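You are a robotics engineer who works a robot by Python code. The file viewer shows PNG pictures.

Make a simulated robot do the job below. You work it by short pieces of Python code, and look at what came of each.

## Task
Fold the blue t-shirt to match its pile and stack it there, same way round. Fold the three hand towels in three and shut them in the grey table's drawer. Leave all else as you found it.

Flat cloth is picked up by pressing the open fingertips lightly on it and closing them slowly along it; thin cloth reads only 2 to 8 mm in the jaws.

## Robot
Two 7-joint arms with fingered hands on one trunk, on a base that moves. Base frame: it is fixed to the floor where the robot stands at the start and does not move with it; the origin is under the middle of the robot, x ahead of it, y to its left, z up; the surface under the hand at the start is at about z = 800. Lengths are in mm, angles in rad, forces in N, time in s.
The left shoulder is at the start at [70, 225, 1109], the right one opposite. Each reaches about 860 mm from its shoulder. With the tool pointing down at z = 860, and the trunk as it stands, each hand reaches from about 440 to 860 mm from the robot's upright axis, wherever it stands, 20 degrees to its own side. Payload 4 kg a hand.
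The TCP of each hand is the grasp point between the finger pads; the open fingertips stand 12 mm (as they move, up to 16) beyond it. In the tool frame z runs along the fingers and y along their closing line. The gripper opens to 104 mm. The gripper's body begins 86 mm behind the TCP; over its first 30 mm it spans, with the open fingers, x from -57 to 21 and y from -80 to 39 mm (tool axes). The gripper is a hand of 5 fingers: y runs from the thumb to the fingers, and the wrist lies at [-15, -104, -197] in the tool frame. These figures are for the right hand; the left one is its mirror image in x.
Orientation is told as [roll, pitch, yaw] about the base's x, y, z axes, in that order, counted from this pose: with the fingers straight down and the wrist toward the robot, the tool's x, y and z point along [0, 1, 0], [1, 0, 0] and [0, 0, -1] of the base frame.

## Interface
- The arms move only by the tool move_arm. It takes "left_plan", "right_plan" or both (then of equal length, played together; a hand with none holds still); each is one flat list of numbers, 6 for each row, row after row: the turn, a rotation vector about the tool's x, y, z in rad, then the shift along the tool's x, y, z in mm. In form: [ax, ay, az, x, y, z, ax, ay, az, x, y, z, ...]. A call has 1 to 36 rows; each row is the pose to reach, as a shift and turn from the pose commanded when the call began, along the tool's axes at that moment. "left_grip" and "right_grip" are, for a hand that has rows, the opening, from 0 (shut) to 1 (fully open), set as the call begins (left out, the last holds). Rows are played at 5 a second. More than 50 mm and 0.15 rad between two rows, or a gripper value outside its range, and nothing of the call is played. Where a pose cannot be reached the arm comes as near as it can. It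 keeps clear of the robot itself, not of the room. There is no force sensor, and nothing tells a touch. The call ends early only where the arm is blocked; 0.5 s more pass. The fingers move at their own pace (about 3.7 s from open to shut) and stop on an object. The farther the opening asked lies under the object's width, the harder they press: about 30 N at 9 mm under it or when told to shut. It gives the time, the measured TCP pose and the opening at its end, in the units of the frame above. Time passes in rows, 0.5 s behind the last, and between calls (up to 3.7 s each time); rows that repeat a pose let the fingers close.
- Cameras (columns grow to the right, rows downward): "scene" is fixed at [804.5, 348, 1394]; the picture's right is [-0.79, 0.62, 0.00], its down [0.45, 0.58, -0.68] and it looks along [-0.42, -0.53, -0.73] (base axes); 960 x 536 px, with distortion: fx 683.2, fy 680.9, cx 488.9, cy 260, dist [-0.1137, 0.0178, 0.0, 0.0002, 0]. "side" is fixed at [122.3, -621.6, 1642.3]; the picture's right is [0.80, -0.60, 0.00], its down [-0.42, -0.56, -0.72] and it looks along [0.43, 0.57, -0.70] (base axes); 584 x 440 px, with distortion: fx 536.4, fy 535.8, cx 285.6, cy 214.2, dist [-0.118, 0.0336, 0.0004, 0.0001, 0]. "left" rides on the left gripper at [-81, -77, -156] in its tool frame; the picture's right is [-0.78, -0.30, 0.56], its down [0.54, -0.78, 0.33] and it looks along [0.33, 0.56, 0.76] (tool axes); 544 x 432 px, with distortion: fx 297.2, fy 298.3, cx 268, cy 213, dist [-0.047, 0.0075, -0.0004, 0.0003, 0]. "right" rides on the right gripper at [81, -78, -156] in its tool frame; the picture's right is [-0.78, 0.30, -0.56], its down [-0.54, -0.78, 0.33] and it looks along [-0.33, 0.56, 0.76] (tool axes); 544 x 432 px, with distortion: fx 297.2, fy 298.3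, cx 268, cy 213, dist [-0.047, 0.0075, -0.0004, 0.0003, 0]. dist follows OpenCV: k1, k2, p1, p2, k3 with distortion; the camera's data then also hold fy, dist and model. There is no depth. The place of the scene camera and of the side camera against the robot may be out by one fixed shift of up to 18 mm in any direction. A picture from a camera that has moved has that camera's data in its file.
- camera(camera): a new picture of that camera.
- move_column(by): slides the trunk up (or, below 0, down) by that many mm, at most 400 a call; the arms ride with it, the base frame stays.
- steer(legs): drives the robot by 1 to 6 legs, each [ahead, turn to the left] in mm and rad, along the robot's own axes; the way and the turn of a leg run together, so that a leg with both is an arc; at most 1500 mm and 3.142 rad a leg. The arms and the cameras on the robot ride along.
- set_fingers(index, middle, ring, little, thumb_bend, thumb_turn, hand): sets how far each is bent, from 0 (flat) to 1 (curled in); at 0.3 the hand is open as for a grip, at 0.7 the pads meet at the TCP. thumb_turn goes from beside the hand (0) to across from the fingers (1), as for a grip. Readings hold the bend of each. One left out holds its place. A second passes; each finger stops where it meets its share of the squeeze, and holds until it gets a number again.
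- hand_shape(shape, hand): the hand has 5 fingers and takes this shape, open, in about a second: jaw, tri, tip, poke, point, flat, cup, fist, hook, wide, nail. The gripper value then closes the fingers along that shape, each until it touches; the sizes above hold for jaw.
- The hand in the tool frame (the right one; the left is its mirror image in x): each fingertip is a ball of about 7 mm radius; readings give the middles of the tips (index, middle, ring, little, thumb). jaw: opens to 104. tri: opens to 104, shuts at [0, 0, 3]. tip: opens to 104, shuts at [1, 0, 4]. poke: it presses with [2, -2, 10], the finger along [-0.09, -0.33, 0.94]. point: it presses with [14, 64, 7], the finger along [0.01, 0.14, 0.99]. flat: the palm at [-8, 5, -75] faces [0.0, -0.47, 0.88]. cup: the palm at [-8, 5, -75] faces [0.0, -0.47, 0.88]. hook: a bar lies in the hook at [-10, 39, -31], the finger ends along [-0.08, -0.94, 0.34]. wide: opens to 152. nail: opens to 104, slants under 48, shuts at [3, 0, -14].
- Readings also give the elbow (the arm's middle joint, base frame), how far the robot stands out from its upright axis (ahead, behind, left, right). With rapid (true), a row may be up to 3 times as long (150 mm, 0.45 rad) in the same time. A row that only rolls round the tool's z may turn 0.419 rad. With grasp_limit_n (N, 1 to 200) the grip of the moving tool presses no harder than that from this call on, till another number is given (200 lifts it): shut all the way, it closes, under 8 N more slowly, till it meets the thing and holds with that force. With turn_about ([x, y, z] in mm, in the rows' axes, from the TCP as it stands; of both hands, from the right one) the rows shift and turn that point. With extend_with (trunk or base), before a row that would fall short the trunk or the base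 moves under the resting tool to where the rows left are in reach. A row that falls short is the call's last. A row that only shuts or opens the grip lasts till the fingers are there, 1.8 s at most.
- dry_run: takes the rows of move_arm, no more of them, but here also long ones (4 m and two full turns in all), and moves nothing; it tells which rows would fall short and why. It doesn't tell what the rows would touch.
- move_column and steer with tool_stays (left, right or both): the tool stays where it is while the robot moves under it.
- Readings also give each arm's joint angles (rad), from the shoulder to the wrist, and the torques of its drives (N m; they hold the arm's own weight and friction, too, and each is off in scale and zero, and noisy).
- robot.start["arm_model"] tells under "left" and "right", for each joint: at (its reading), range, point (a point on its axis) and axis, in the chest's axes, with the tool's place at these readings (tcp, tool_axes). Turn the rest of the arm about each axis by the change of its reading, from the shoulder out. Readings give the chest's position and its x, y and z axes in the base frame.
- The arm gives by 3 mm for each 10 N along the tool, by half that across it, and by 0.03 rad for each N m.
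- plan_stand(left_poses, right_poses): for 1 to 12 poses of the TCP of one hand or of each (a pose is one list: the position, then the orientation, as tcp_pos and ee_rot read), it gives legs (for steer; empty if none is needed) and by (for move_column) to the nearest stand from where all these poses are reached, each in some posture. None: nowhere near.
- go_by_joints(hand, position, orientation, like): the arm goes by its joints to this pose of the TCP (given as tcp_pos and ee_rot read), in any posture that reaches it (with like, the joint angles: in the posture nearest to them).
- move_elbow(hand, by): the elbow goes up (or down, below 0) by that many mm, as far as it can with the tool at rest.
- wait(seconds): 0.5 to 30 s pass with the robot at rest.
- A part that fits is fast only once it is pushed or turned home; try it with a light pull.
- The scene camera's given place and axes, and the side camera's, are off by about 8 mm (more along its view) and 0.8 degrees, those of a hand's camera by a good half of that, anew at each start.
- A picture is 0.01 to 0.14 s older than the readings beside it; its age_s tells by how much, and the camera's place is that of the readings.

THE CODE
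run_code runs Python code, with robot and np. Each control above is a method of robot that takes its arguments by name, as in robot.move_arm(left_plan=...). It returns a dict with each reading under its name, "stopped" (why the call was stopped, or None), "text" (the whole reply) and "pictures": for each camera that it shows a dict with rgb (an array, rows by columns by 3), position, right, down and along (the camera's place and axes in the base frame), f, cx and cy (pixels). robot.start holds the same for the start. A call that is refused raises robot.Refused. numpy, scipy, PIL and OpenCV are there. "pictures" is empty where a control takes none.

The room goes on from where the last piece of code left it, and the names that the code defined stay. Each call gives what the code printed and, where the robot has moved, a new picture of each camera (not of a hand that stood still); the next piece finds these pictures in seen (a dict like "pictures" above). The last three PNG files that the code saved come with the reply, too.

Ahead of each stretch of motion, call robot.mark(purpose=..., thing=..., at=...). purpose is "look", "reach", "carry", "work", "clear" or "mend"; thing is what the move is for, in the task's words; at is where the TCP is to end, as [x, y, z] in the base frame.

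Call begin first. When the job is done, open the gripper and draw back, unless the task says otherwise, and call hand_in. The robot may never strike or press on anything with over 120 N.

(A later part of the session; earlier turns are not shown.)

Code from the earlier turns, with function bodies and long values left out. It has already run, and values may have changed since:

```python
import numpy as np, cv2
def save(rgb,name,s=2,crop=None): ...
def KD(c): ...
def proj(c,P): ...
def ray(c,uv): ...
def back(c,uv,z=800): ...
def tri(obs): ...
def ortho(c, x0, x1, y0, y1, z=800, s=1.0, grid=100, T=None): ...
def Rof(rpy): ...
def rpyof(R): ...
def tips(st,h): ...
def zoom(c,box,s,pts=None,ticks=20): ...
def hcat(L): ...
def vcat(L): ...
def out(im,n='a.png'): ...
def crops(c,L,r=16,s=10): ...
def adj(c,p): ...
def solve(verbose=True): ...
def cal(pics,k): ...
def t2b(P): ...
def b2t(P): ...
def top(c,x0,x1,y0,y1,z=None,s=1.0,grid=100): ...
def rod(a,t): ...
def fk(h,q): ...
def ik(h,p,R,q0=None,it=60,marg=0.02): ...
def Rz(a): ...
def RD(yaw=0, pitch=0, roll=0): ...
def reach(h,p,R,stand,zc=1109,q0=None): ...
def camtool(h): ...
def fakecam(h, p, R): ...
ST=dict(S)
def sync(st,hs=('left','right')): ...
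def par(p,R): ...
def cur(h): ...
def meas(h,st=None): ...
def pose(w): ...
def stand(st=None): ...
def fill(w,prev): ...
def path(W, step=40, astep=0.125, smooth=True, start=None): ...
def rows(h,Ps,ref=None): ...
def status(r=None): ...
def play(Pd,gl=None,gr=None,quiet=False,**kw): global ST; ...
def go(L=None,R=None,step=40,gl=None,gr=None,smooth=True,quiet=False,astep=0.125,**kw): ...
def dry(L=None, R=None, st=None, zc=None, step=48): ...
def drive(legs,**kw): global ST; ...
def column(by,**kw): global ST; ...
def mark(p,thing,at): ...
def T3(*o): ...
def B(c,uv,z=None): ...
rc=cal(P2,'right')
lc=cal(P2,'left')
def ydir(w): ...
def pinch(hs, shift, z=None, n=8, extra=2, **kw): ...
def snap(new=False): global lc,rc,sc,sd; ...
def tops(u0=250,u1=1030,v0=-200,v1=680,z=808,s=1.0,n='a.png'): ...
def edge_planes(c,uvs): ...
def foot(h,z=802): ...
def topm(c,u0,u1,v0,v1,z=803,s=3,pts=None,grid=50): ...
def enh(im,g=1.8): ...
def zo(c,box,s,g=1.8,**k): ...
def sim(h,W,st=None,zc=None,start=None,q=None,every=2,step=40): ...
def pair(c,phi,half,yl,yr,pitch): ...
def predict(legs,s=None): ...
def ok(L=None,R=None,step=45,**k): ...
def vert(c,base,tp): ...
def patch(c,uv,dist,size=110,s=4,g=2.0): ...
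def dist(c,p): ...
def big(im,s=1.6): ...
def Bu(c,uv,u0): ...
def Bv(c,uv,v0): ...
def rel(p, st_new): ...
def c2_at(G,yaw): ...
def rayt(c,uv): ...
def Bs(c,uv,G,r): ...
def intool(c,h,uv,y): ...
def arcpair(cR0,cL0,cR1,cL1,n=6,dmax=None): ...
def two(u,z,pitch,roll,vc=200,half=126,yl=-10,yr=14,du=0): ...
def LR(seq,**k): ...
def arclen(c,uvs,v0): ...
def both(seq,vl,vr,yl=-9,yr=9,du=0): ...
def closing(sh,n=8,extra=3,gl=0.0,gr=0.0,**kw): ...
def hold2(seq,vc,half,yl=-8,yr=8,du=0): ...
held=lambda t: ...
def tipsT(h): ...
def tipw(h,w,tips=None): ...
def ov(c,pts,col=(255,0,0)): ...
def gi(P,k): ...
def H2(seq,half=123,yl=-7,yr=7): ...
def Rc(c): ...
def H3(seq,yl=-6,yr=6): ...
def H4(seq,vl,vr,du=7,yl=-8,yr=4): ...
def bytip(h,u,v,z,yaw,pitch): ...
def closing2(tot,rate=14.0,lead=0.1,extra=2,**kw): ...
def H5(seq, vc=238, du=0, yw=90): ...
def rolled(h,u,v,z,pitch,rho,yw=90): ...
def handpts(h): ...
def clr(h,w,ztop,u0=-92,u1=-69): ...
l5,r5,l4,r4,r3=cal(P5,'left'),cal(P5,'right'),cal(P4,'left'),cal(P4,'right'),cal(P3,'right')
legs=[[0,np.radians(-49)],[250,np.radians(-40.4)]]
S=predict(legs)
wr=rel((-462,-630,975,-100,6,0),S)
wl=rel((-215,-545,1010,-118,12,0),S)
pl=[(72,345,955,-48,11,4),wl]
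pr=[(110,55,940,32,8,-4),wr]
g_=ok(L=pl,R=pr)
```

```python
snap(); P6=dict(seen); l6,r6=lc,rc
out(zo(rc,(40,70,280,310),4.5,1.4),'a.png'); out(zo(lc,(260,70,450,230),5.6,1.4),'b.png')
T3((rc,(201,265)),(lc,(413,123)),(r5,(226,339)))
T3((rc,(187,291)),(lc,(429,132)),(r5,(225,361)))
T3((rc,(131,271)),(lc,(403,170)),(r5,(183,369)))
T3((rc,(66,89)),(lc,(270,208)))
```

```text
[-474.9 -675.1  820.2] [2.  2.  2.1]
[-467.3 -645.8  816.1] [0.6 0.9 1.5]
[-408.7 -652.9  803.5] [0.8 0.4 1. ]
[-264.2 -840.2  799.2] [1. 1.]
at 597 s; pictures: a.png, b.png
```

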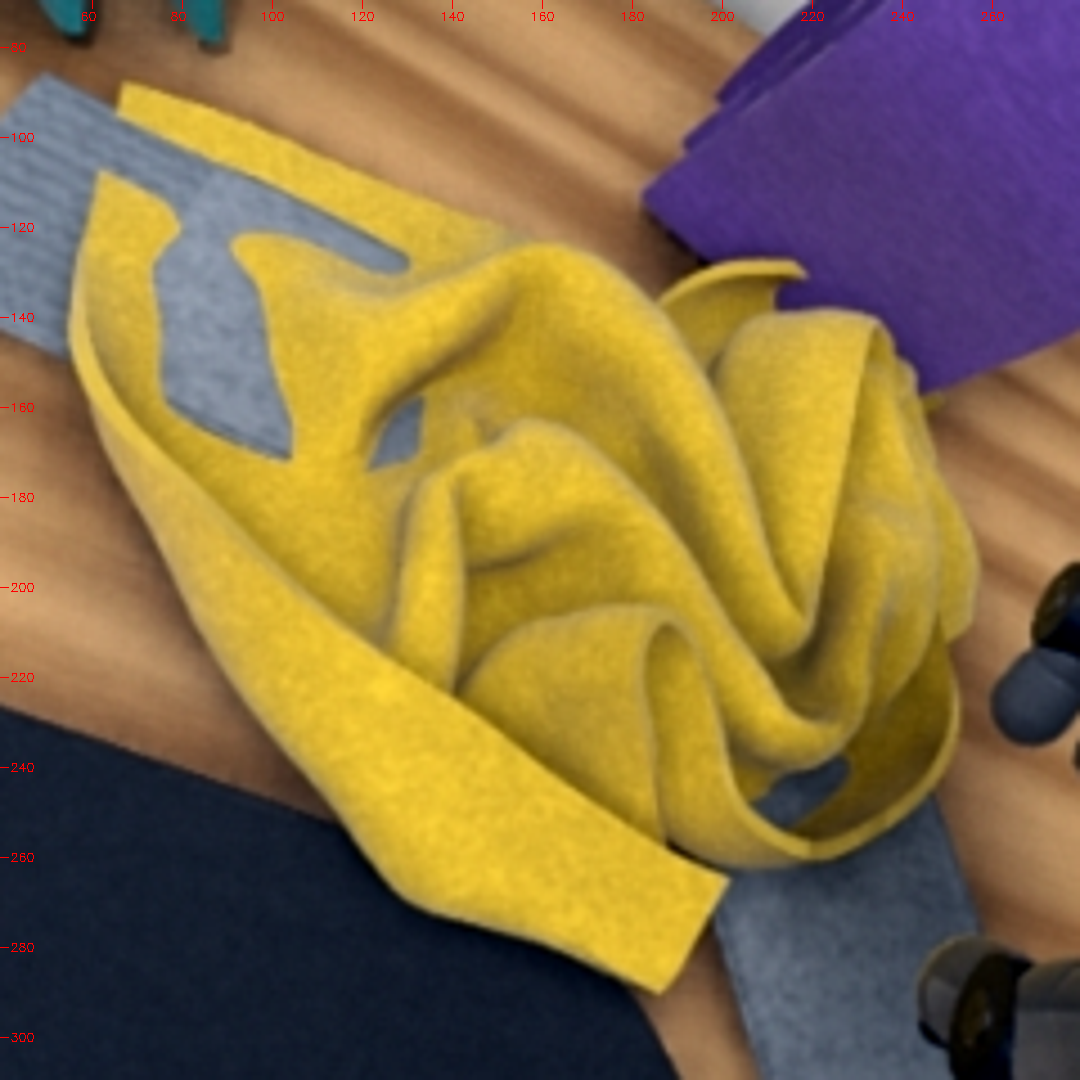

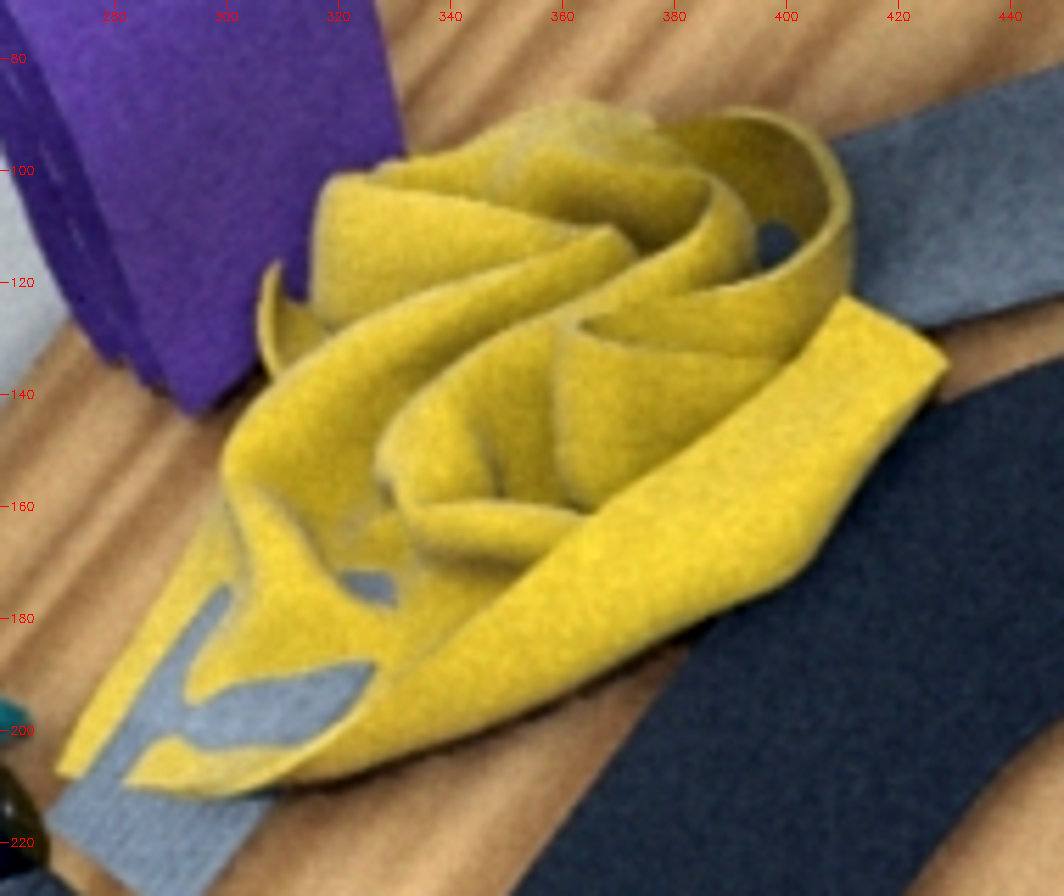

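```python
def bythumb(h,u,v,z,yaw,pitch):
    t=np.array(ST[h+'_fingertips'],float)[4]; t[0]=0
    return np.r_[np.array([u,v,z])-RD(yaw,pitch,0)@t,yaw,pitch,0]
wg=bythumb('right',-454,-634,812,-100,30); print(wg.round(1),tipw('right',wg).round())
pr=[(-460,-638,900,-100,20,0),wg+np.array([0,4,22,0,0,0])]
if ok(R=pr+[wg]):
    mark('reach','yellow hand towel',wg)
    go(R=pr,gr=0.28,step=30)
    snap(new=True)
    tR=tipw('right',wg)
    out(zo(ov(rc,tR),(130,150,350,370),4.5,1.5),'a.png'); out(zo(ov(lc,tR),(350,60,480,190),7,1.5),'b.png')
```

```text
[-457.5 -653.6  826.9 -100.    30.     0. ] [[-456. -676.  834.]
 [-473. -674.  836.]
 [-488. -668.  838.]
 [-502. -661.  849.]
 [-454. -634.  812.]]
left [-215.1 -546.  1009.3 -118.    12.1    0.1] gap 31.9 q [ 1.49  1.   -1.58  2.31  0.78 -1.02  1.05] elbow [ 160. -330. 1190.]
right [-457.1 -649.1  849.6  -99.9   30.3    0. ] gap 30.8 q [ 0.64  0.55 -1.19  1.84 -0.37 -1.33  1.45] elbow [-713. -313.  975.]
stand [-334.9  -61.9  -90.2] chest z 1204.7 stopped None t 598.2
at 598 s; pictures: scene, right, side, a.png, b.png
```

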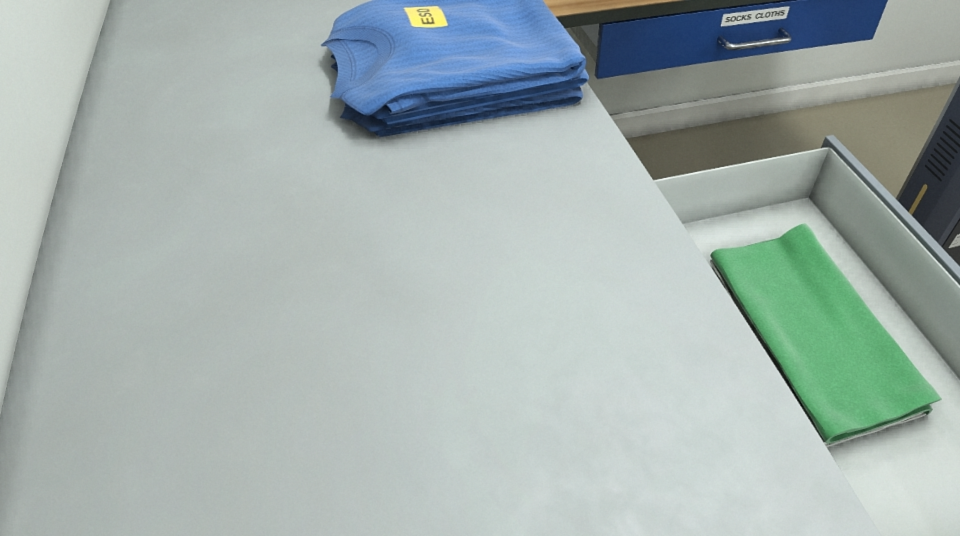

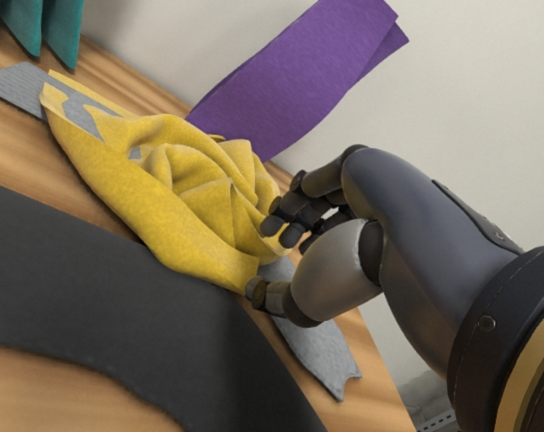

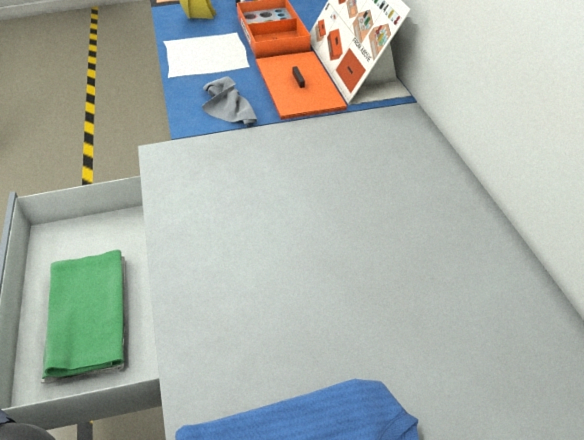

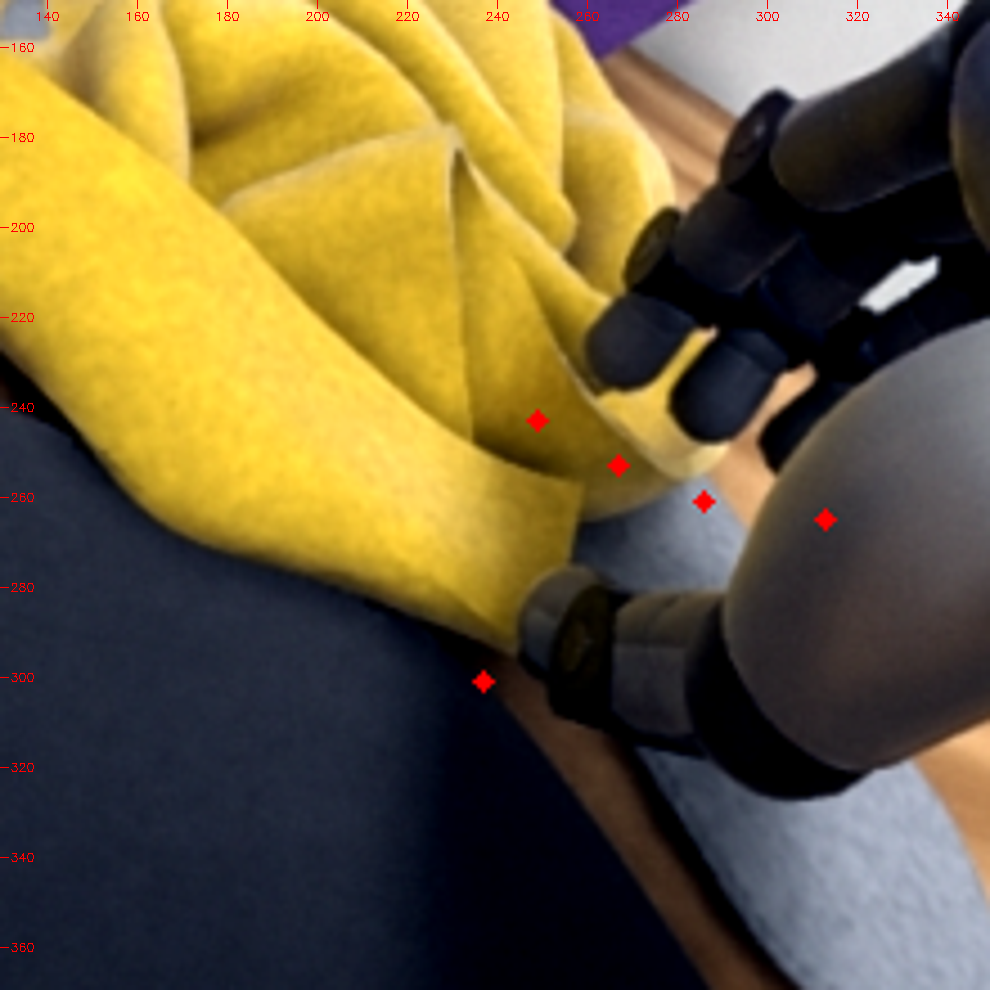

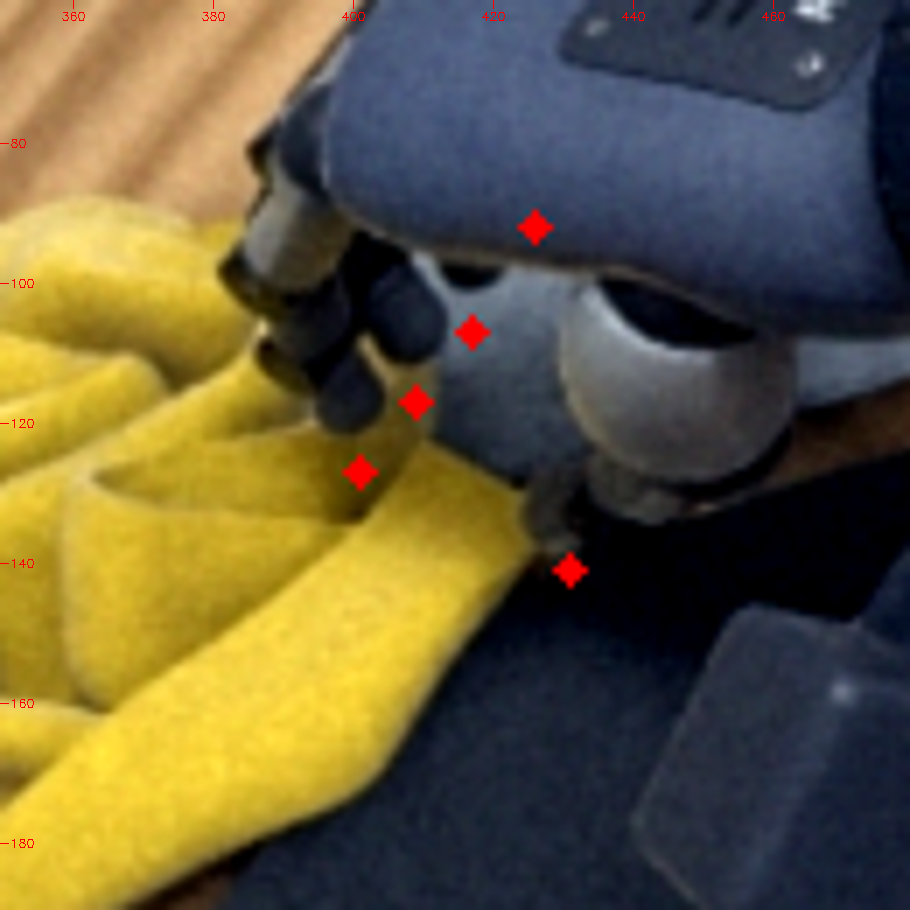

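```python
T3((rc,(258,257)),(r6,(201,265)),(l6,(413,123))); T3((rc,(244,294)),(r6,(187,291)),(l6,(429,132)))
wg=bythumb('right',-452,-635,811.5,-100,30)
we=wg+np.array([-2.3,-13,-6,0,0,0])
if ok(R=[wg,we]):
    go(R=[wg],step=12,quiet=True)
    n=6; Pq={'right':np.array([wg+(we-wg)*min(1,(i+1)/n) for i in range(n+3)])}
    play(Pq,gr=0.0)
    print('held',held(ST['right_fingertips']),ST['right_fingertips'])
    snap(new=True)
    out(zo(rc,(130,150,350,370),4.5,1.5),'a.png'); out(zo(lc,(350,60,480,190),7,1.5),'b.png')
```

```text
[-471.2 -673.3  824.9] [2.2 1.5 3.4]
[-467.7 -648.4  810.7] [2.6 1.2 1.8]
left [-215.1 -545.8 1009.3 -118.    12.1    0.1] gap 31.9 q [ 1.49  1.   -1.58  2.31  0.78 -1.02  1.05] elbow [ 160. -330. 1190.]
right [-457.2 -664.1  819.8 -100.    30.2    0. ] gap 0.0 q [ 0.62  0.52 -1.19  1.72 -0.41 -1.24  1.49] elbow [-703. -313.  968.]
stand [-335.   -61.8  -90.2] chest z 1204.6 stopped None t 601.2
held 0.6000000000000001 [[6.8, 2.1, 4.0], [-12.0, -0.9, 4.2], [-28.4, -0.3, 0.7], [-43.1, 1.3, -12.8], [-1.7, 0.0, 1.5]]
at 603 s; pictures: scene, right, side, a.png, b.png
```

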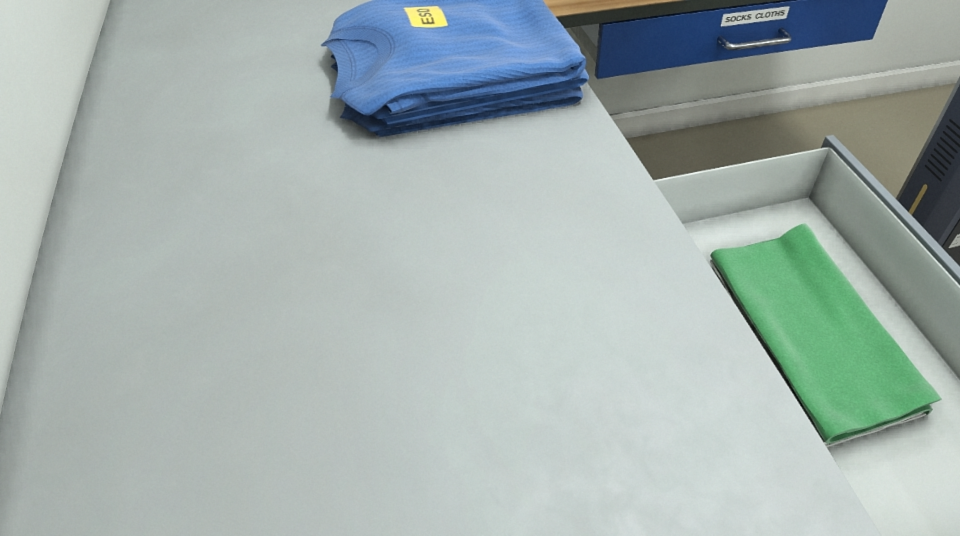

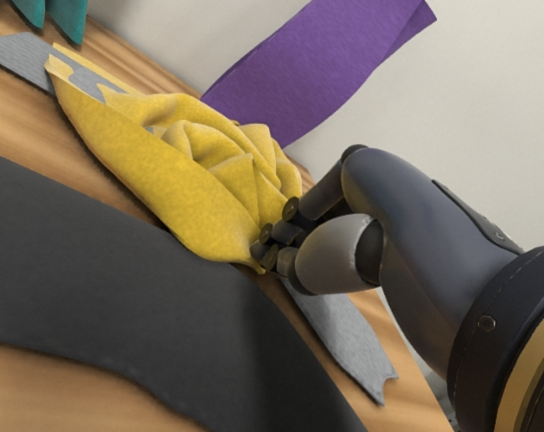

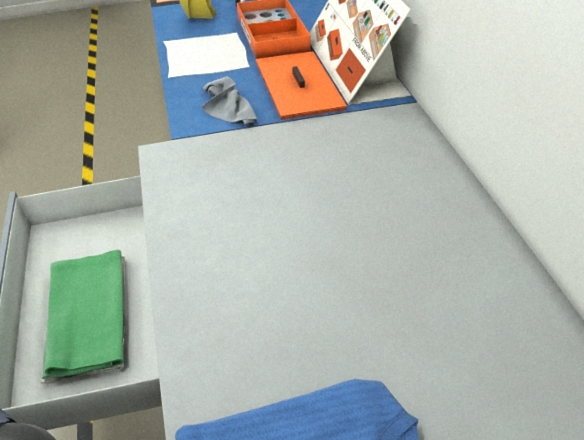

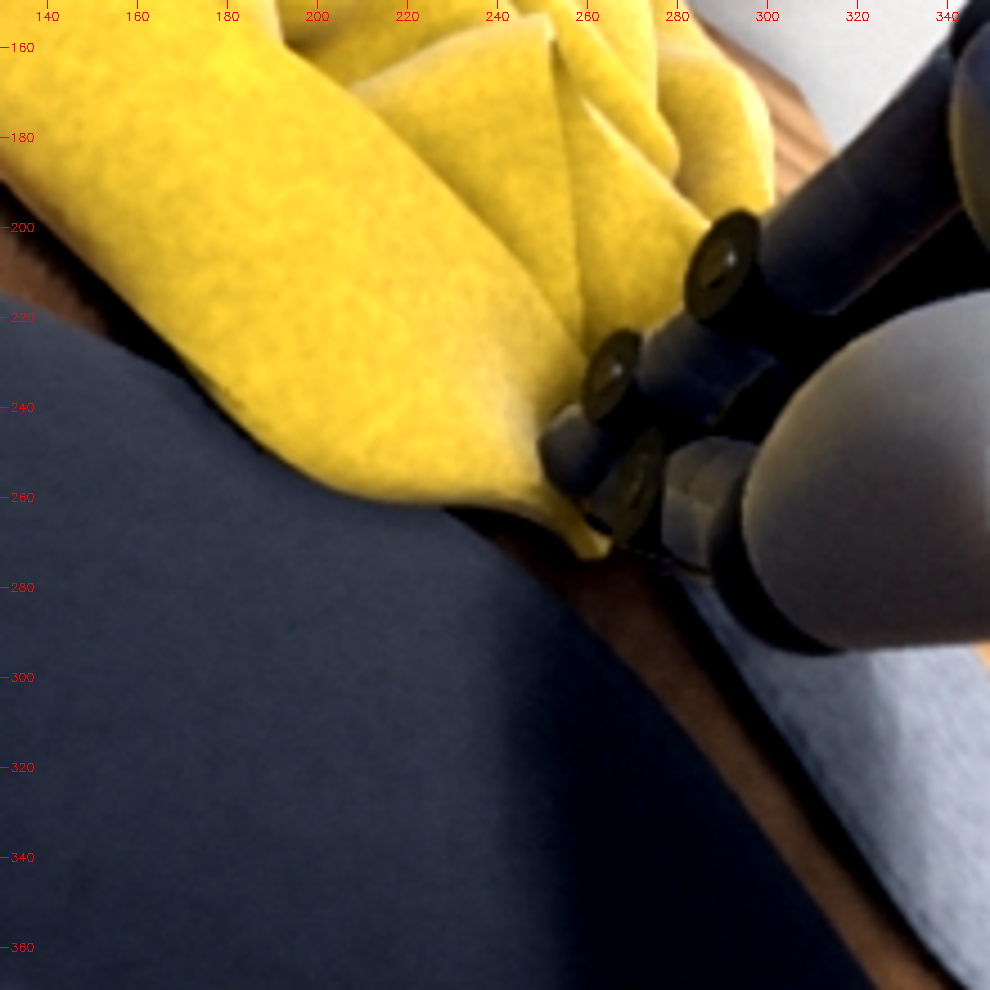

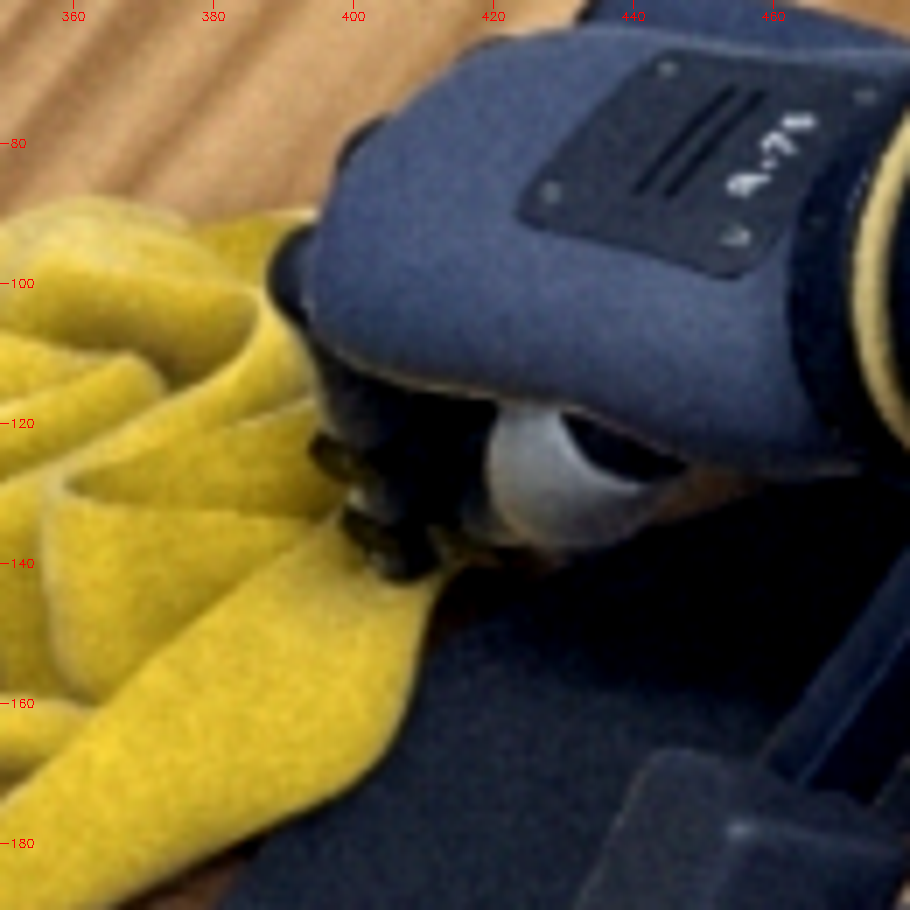

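```python
mark('mend','yellow hand towel',(-455,-650,852))
pr=[(-456,-660,832,-100,28,0),(-455,-650,852,-100,20,0)]
if ok(R=pr):
    go(R=pr,gr=0.36,step=7)
    snap(new=True)
    out(zo(rc,(130,150,350,370),4.5,1.5),'a.png'); out(zo(lc,(350,60,480,190),7,1.5),'b.png')
```

```text
left [-215.1 -545.9 1009.3 -118.    12.1    0.1] gap 31.9 q [ 1.5   1.   -1.58  2.31  0.78 -1.02  1.05] elbow [ 160. -330. 1189.]
right [-455.  -649.9  852.4 -100.    20.2    0.1] gap 34.4 q [ 0.7   0.54 -1.13  1.84 -0.11 -1.37  1.33] elbow [-710. -328.  985.]
stand [-335.   -61.8  -90.2] chest z 1204.2 stopped None t 605.9
at 606 s; pictures: scene, right, side, a.png, b.png
```

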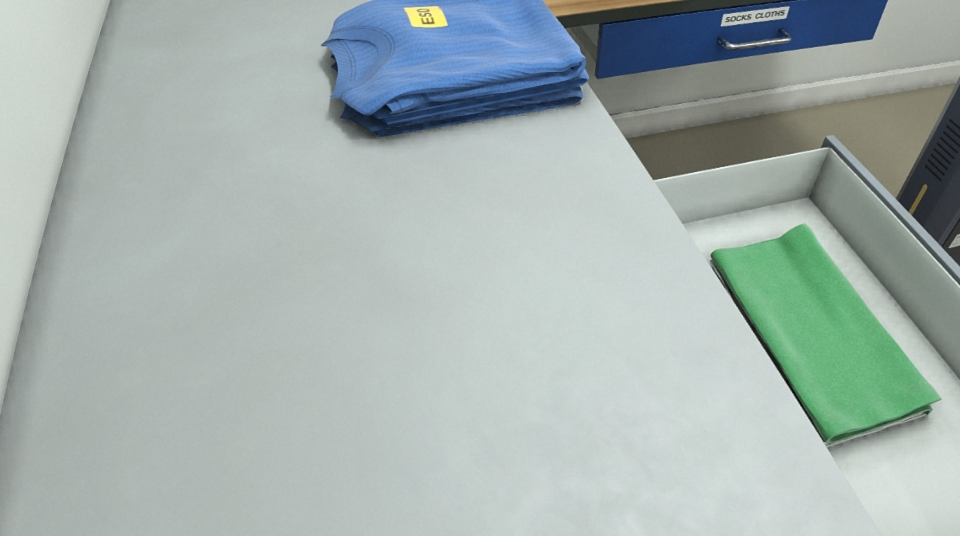

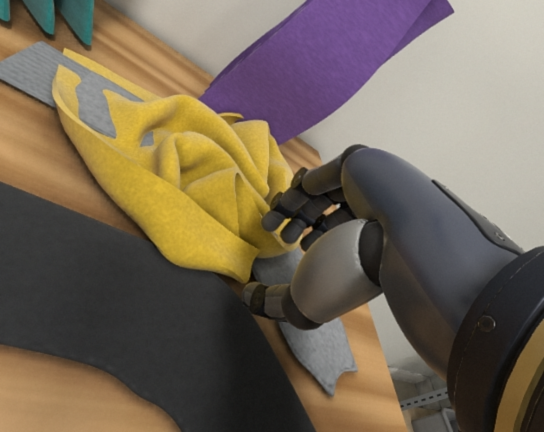

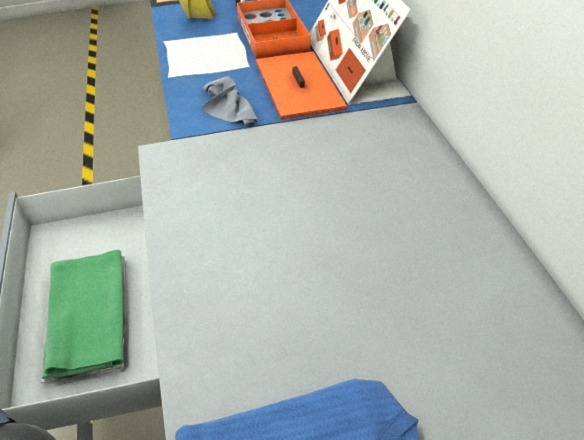

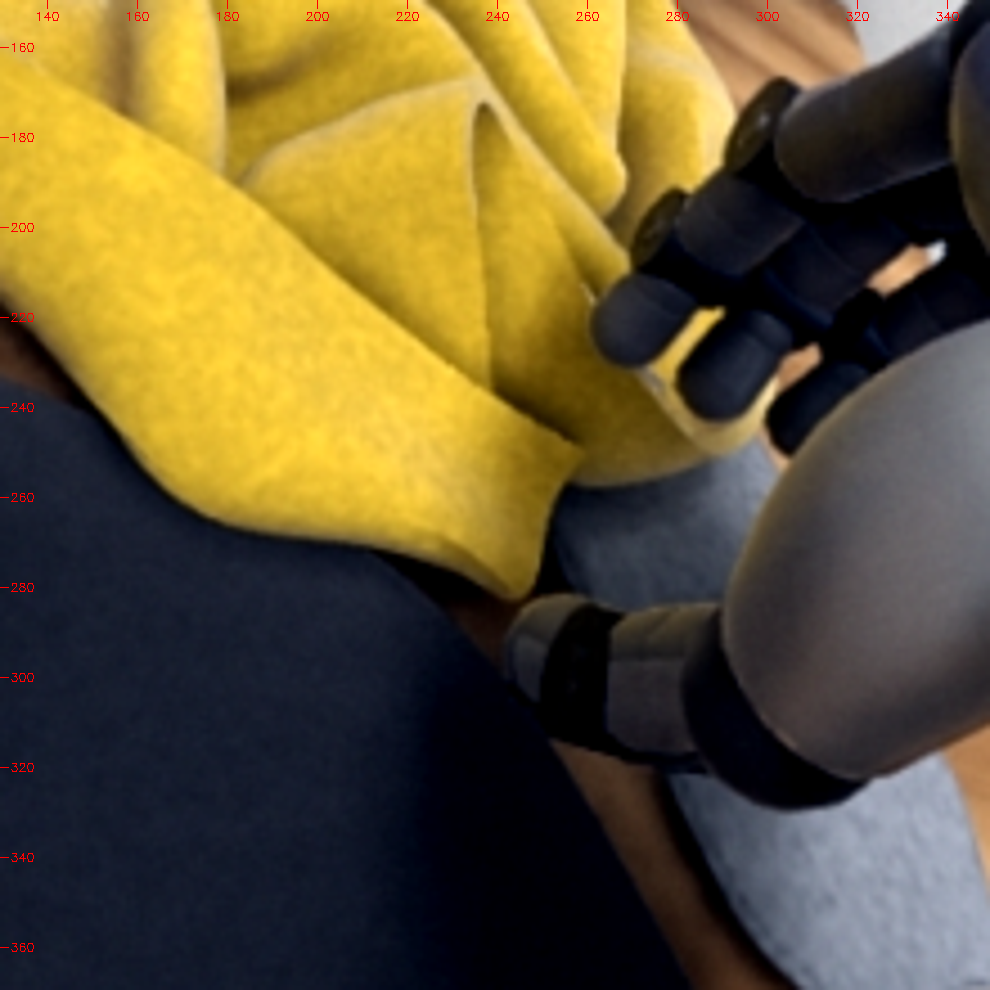

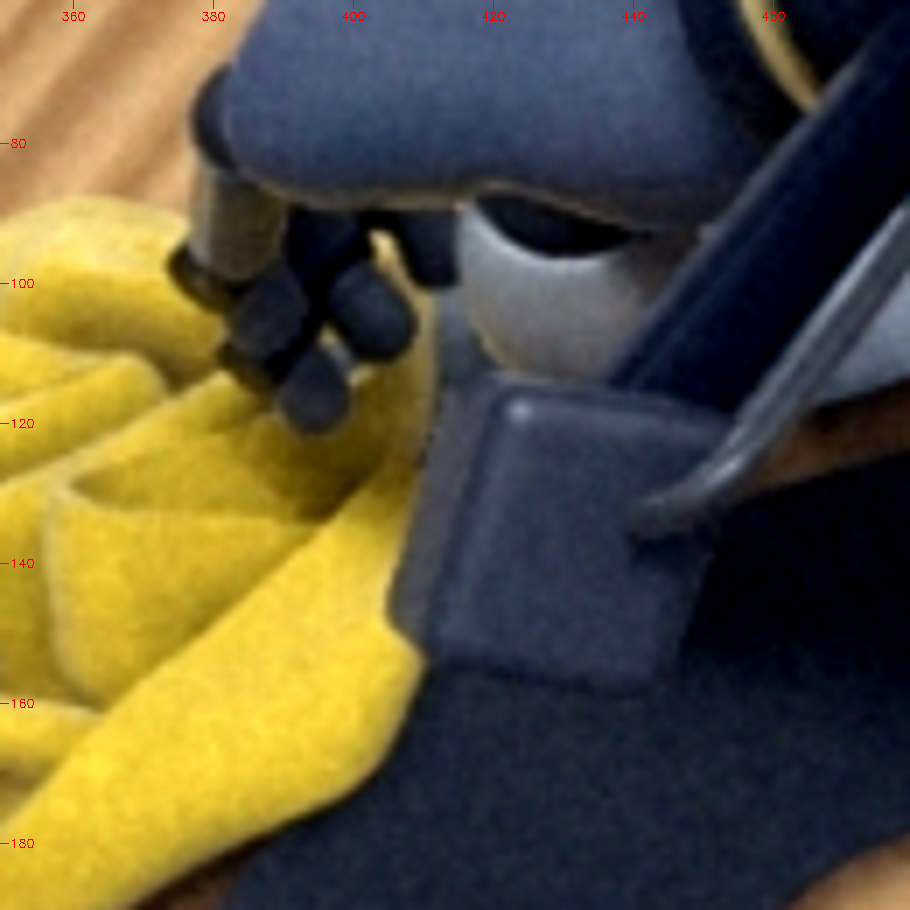

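```python
print('fold end',B(rc,[(244,282)],806).round(1),B(rc,[(244,282)],812).round(1))
print('fold',B(rc,[(228,274),(205,269),(178,265)],806).round(1))
print('Y2',B(rc,[(260,251)],815).round(1),B(rc,[(260,251)],823).round(1),'free edge',B(rc,[(238,236),(215,222)],822).round(1))
print('dark sock edge',B(rc,[(213,272),(228,285),(241,300),(262,330)],803).round(1))
print('grey sock edge',B(rc,[(253,266),(258,280),(280,325)],803).round(1))
print('wall foot',B(rc,[(258,257),(280,255),(298,248)],803).round(1))
out(hcat([top(rc,-540,-380,-740,-580,z=803,grid=20,s=4),top(rc,-540,-380,-740,-580,z=820,grid=20,s=4)]),'a.png')
```

```text
fold end [[-467.2 -658.8  806. ]] [[-462.9 -654.1  812. ]]
fold [[-452.4 -660.6  806. ]
 [-433.  -657.6  806. ]
 [-412.6 -652.9  806. ]]
Y2 [[-477.5 -687.9  815. ]] [[-471.  -679.7  823. ]] free edge [[-450.4 -686.1  822. ]
 [-429.2 -689.7  822. ]]
dark sock edge [[-441.2 -659.9  803. ]
 [-454.6 -653.4  803. ]
 [-466.4 -644.6  803. ]
 [-485.1 -625.8  803. ]]
grey sock edge [[-478.7 -680.2  803. ]
 [-483.4 -668.   803. ]
 [-503.3 -634.   803. ]]
wall foot [[-484.6 -692.2  803. ]
 [-511.7 -706.1  803. ]
 [-539.1 -727.1  803. ]]
at 606 s; pictures: a.png
```

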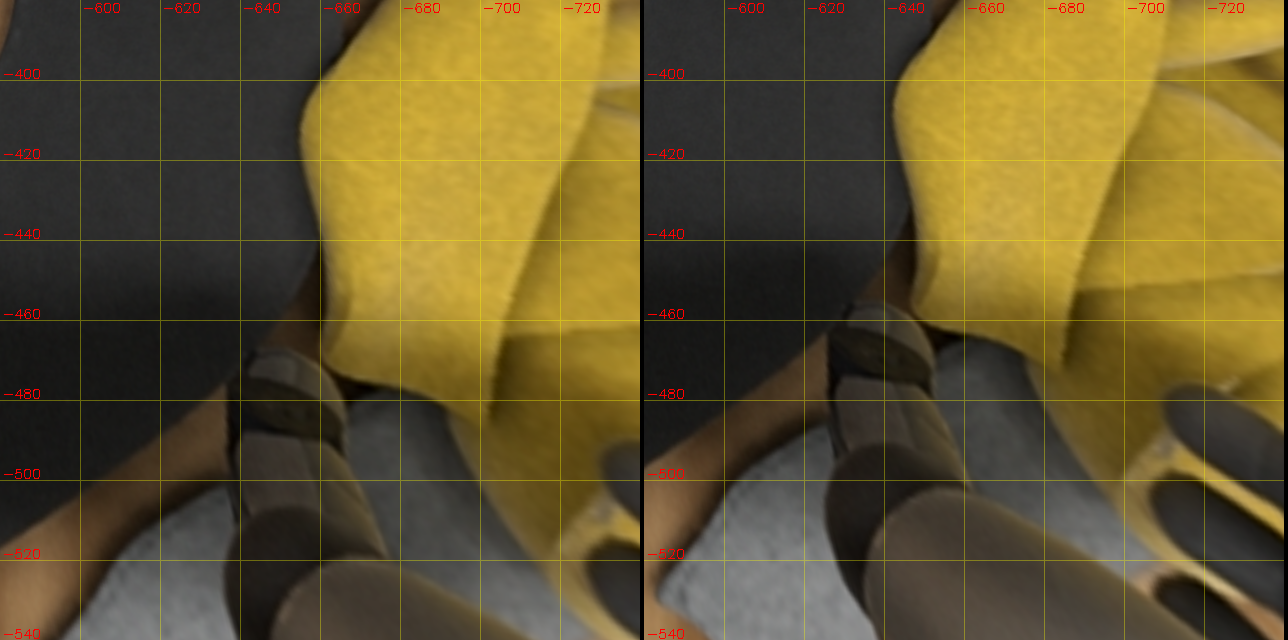

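```python
R_=RD(-77,1,0); th=np.array([-457.5,-646.5]); p=th+R_[:2,1]*17.5
wg=np.r_[p,809.5,-77,1,0]; print(wg.round(1))
pr=[np.r_[p+[0,1],838,-80,5,0],np.r_[p,823,-77,1,0],wg]
if ok(R=pr):
    mark('reach','yellow hand towel',wg)
    go(R=pr,gr=0.185,step=11,astep=0.11,quiet=True)
    print(meas('right').round(1),ST['right_fingertips'])
    closing2({'right':8})
    print('held',held(ST['right_fingertips']),ST['right_fingertips'])
    snap(new=True)
    out(zo(rc,(130,150,350,370),4.5,1.5),'a.png'); out(zo(lc,(350,60,480,190),7,1.5),'b.png')
```

```text
[-453.6 -663.5  809.5  -77.     1.     0. ]
[-453.1 -664.   815.1  -77.1    1.4    0.1] [[6.1, 14.4, 3.1], [-11.2, 15.1, 4.3], [-26.8, 16.7, -0.2], [-43.0, 19.6, -12.3], [-0.2, -17.6, 3.3]]
left [-215.  -544.8 1009.9 -118.    12.2    0.1] gap 31.9 q [ 1.49  1.   -1.58  2.31  0.78 -1.02  1.05] elbow [ 160. -329. 1190.]
right [-451.1 -671.7  816.3  -77.1    1.3    0.2] gap 0.0 q [ 0.87  0.57 -1.16  1.57  0.55 -1.04  0.78] elbow [-719. -360. 1026.]
stand [-334.9  -61.9  -90.2] chest z 1204.6 stopped None t 609.3
held 16.05 [[5.4, 3.9, 4.0], [-11.0, 4.2, 3.9], [-26.7, -0.8, -0.4], [-42.4, 1.5, -11.6], [0.6, -12.0, 4.7]]
at 609 s; pictures: scene, right, side, a.png, b.png
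```

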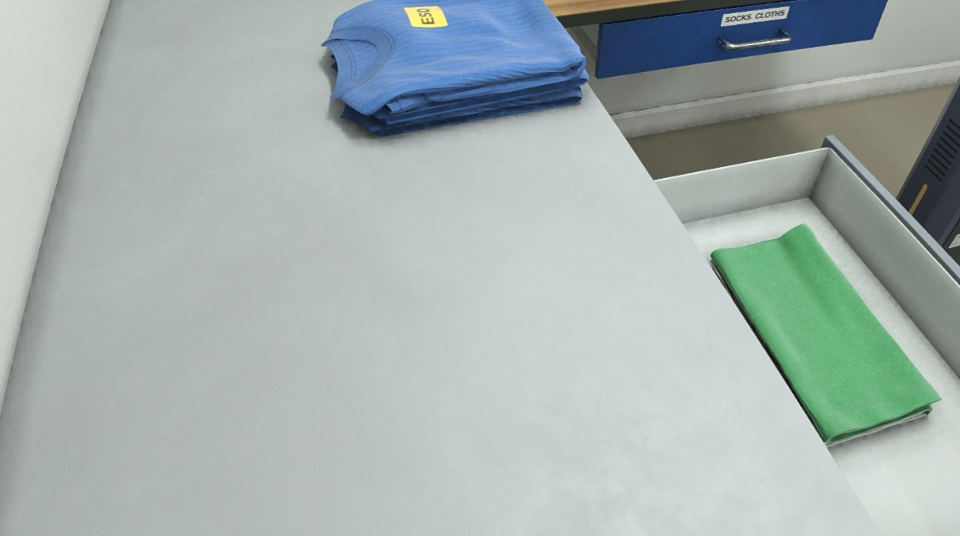

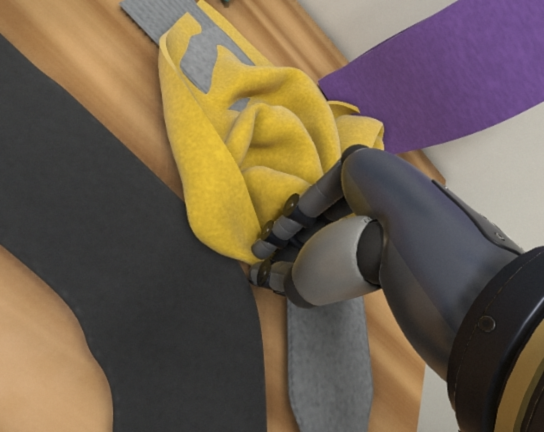

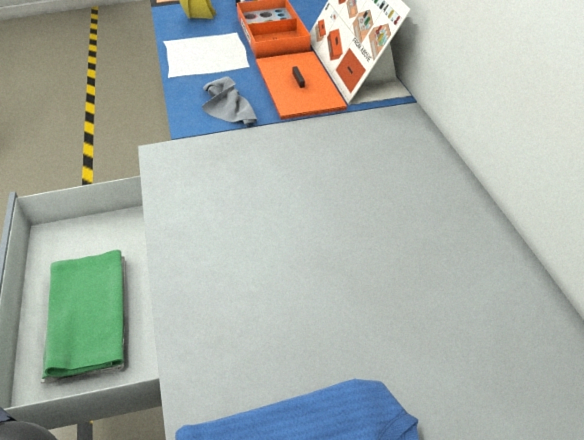

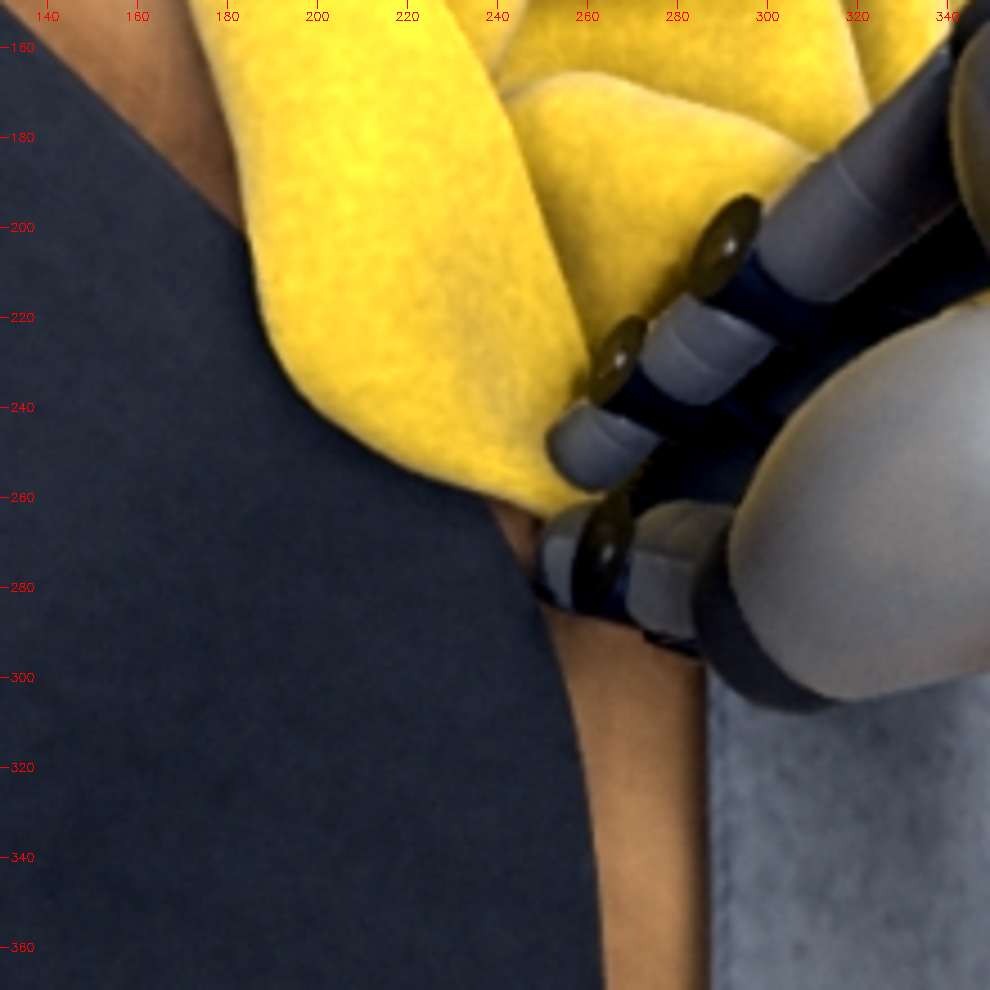

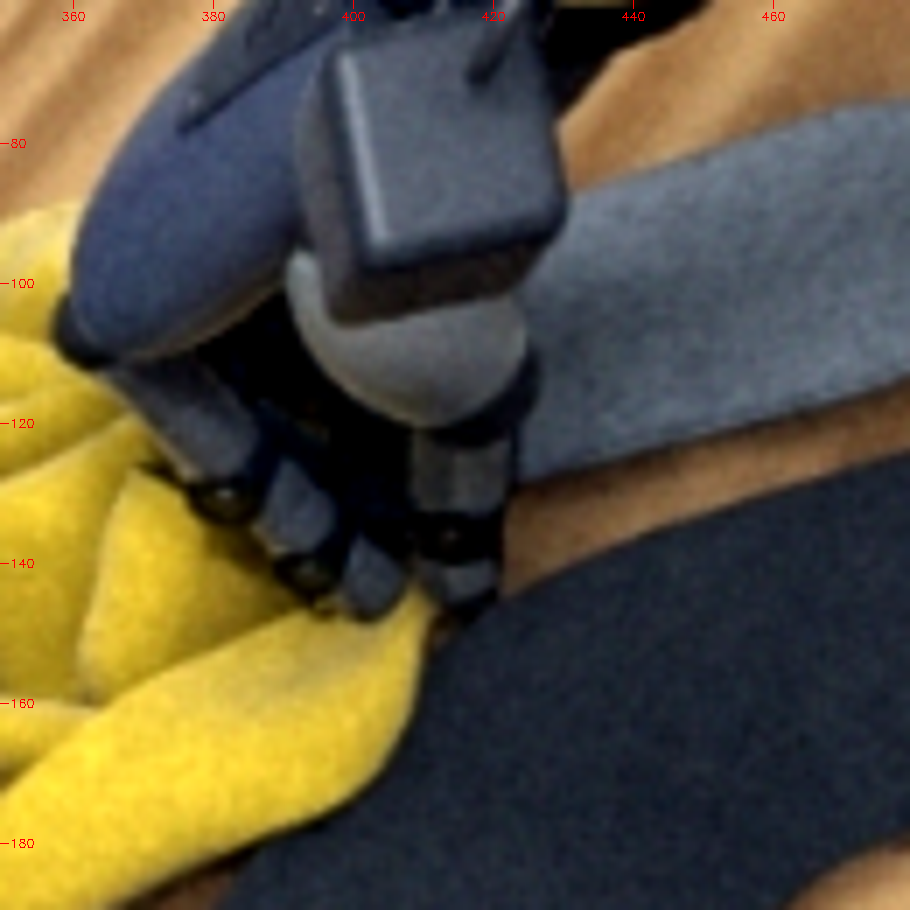

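```python
pr=[(-451,-670,860,-78,2,3),(-448,-664,960,-80,5,10)]
if ok(R=pr):
    mark('carry','yellow hand towel',(-448,-664,960))
    go(R=pr,step=22)
    print('held',held(ST['right_fingertips']))
    snap(new=True)
    out(zo(lc,(250,0,544,240),3.5,1.4),'b.png')
```

```text
left [-215.1 -546.  1009.3 -118.    12.1    0.1] gap 31.9 q [ 1.49  1.   -1.58  2.31  0.78 -1.02  1.05] elbow [ 160. -329. 1190.]
right [-448.  -663.4  960.4  -80.2    4.9    9.9] gap 0.0 q [ 0.99  0.69 -1.    1.82  0.77 -1.2   0.85] elbow [-751. -363. 1068.]
stand [-335.   -61.8  -90.2] chest z 1205.0 stopped None t 611.2
held 13.65
at 613 s; pictures: scene, right, side, b.png
```

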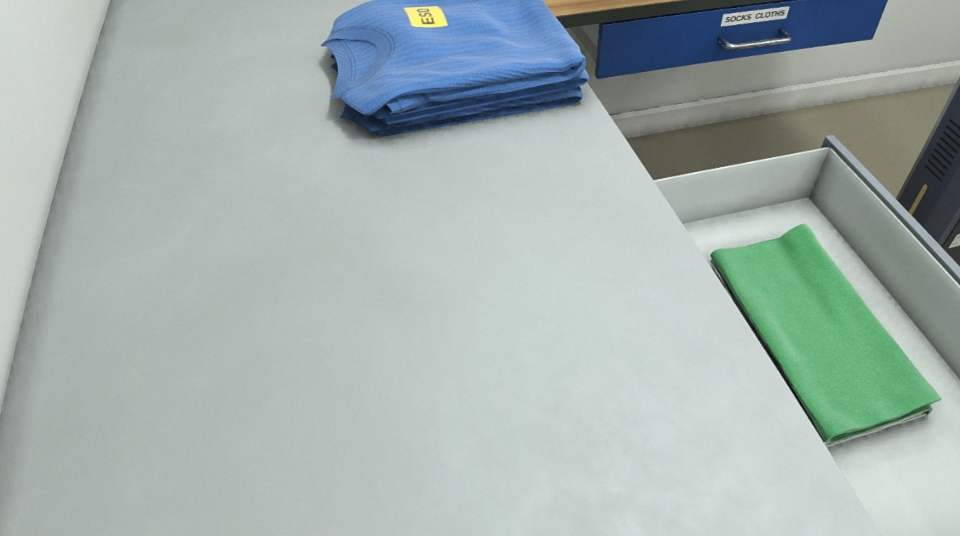

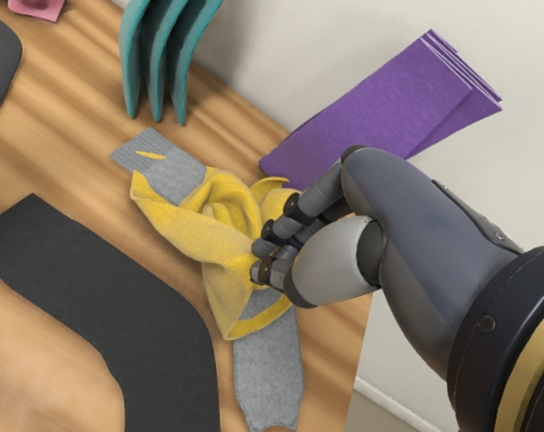

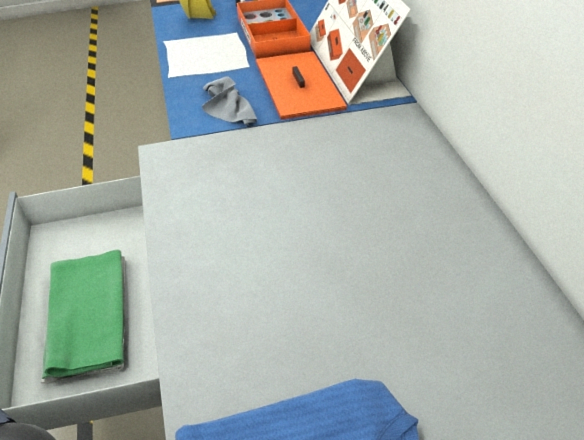

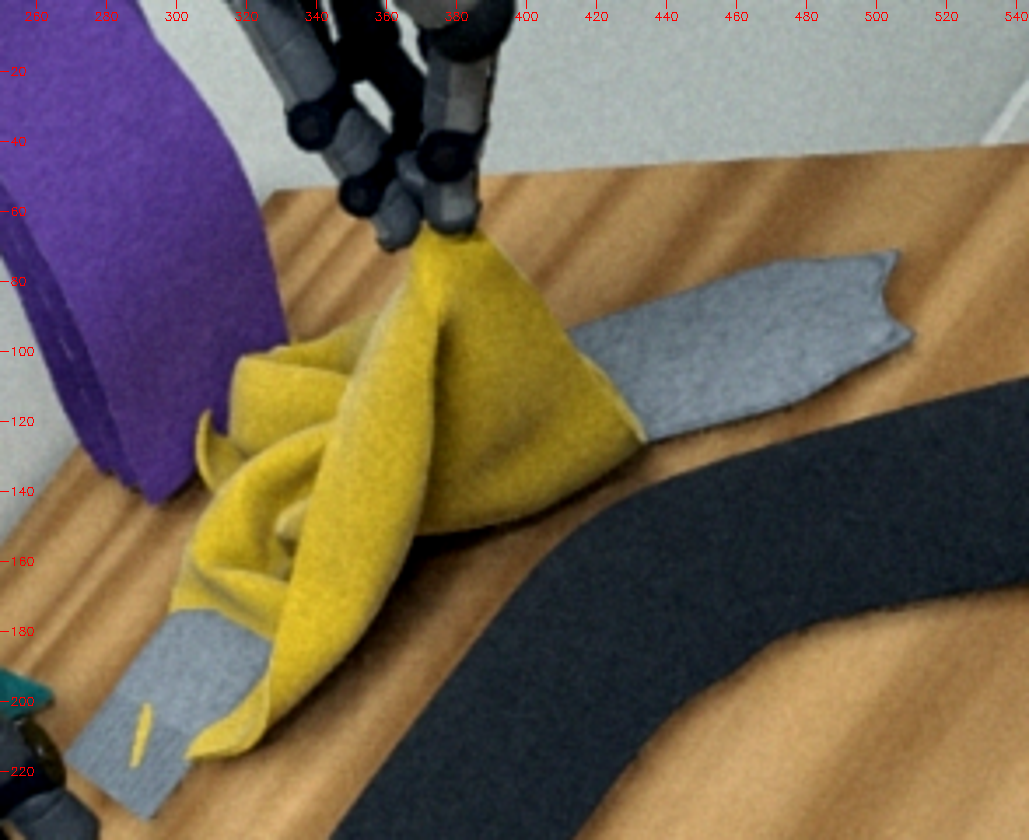

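```python
pr=[(-430,-580,955,-80,5,10),(-408,-500,950,-80,3,10)]
pl=[(-225,-590,965,-140,8,0),(-255,-650,910,-165,3,0)]
if ok(L=pl,R=pr):
    mark('work','yellow hand towel',(-408,-500,950))
    go(L=pl,R=pr,gl=0.28,step=22)
    print('held',held(ST['right_fingertips']))
```

```text
left [-255.1 -649.   910.6 -165.     3.2   -0.1] gap 29.8 q [ 1.4   0.61 -1.62  1.42  1.89 -0.82 -0.7 ] elbow [  69. -410. 1156.]
right [-408.  -499.2  950.4  -79.8    3.2    9.8] gap 0.0 q [ 0.84  0.74 -1.06  2.36  0.57 -1.5   1.21] elbow [-765. -331. 1042.]
stand [-335.   -61.8  -90.2] chest z 1204.6 stopped None t 620.2
held 12.25
at 620 s; pictures: scene, right, left, side
```

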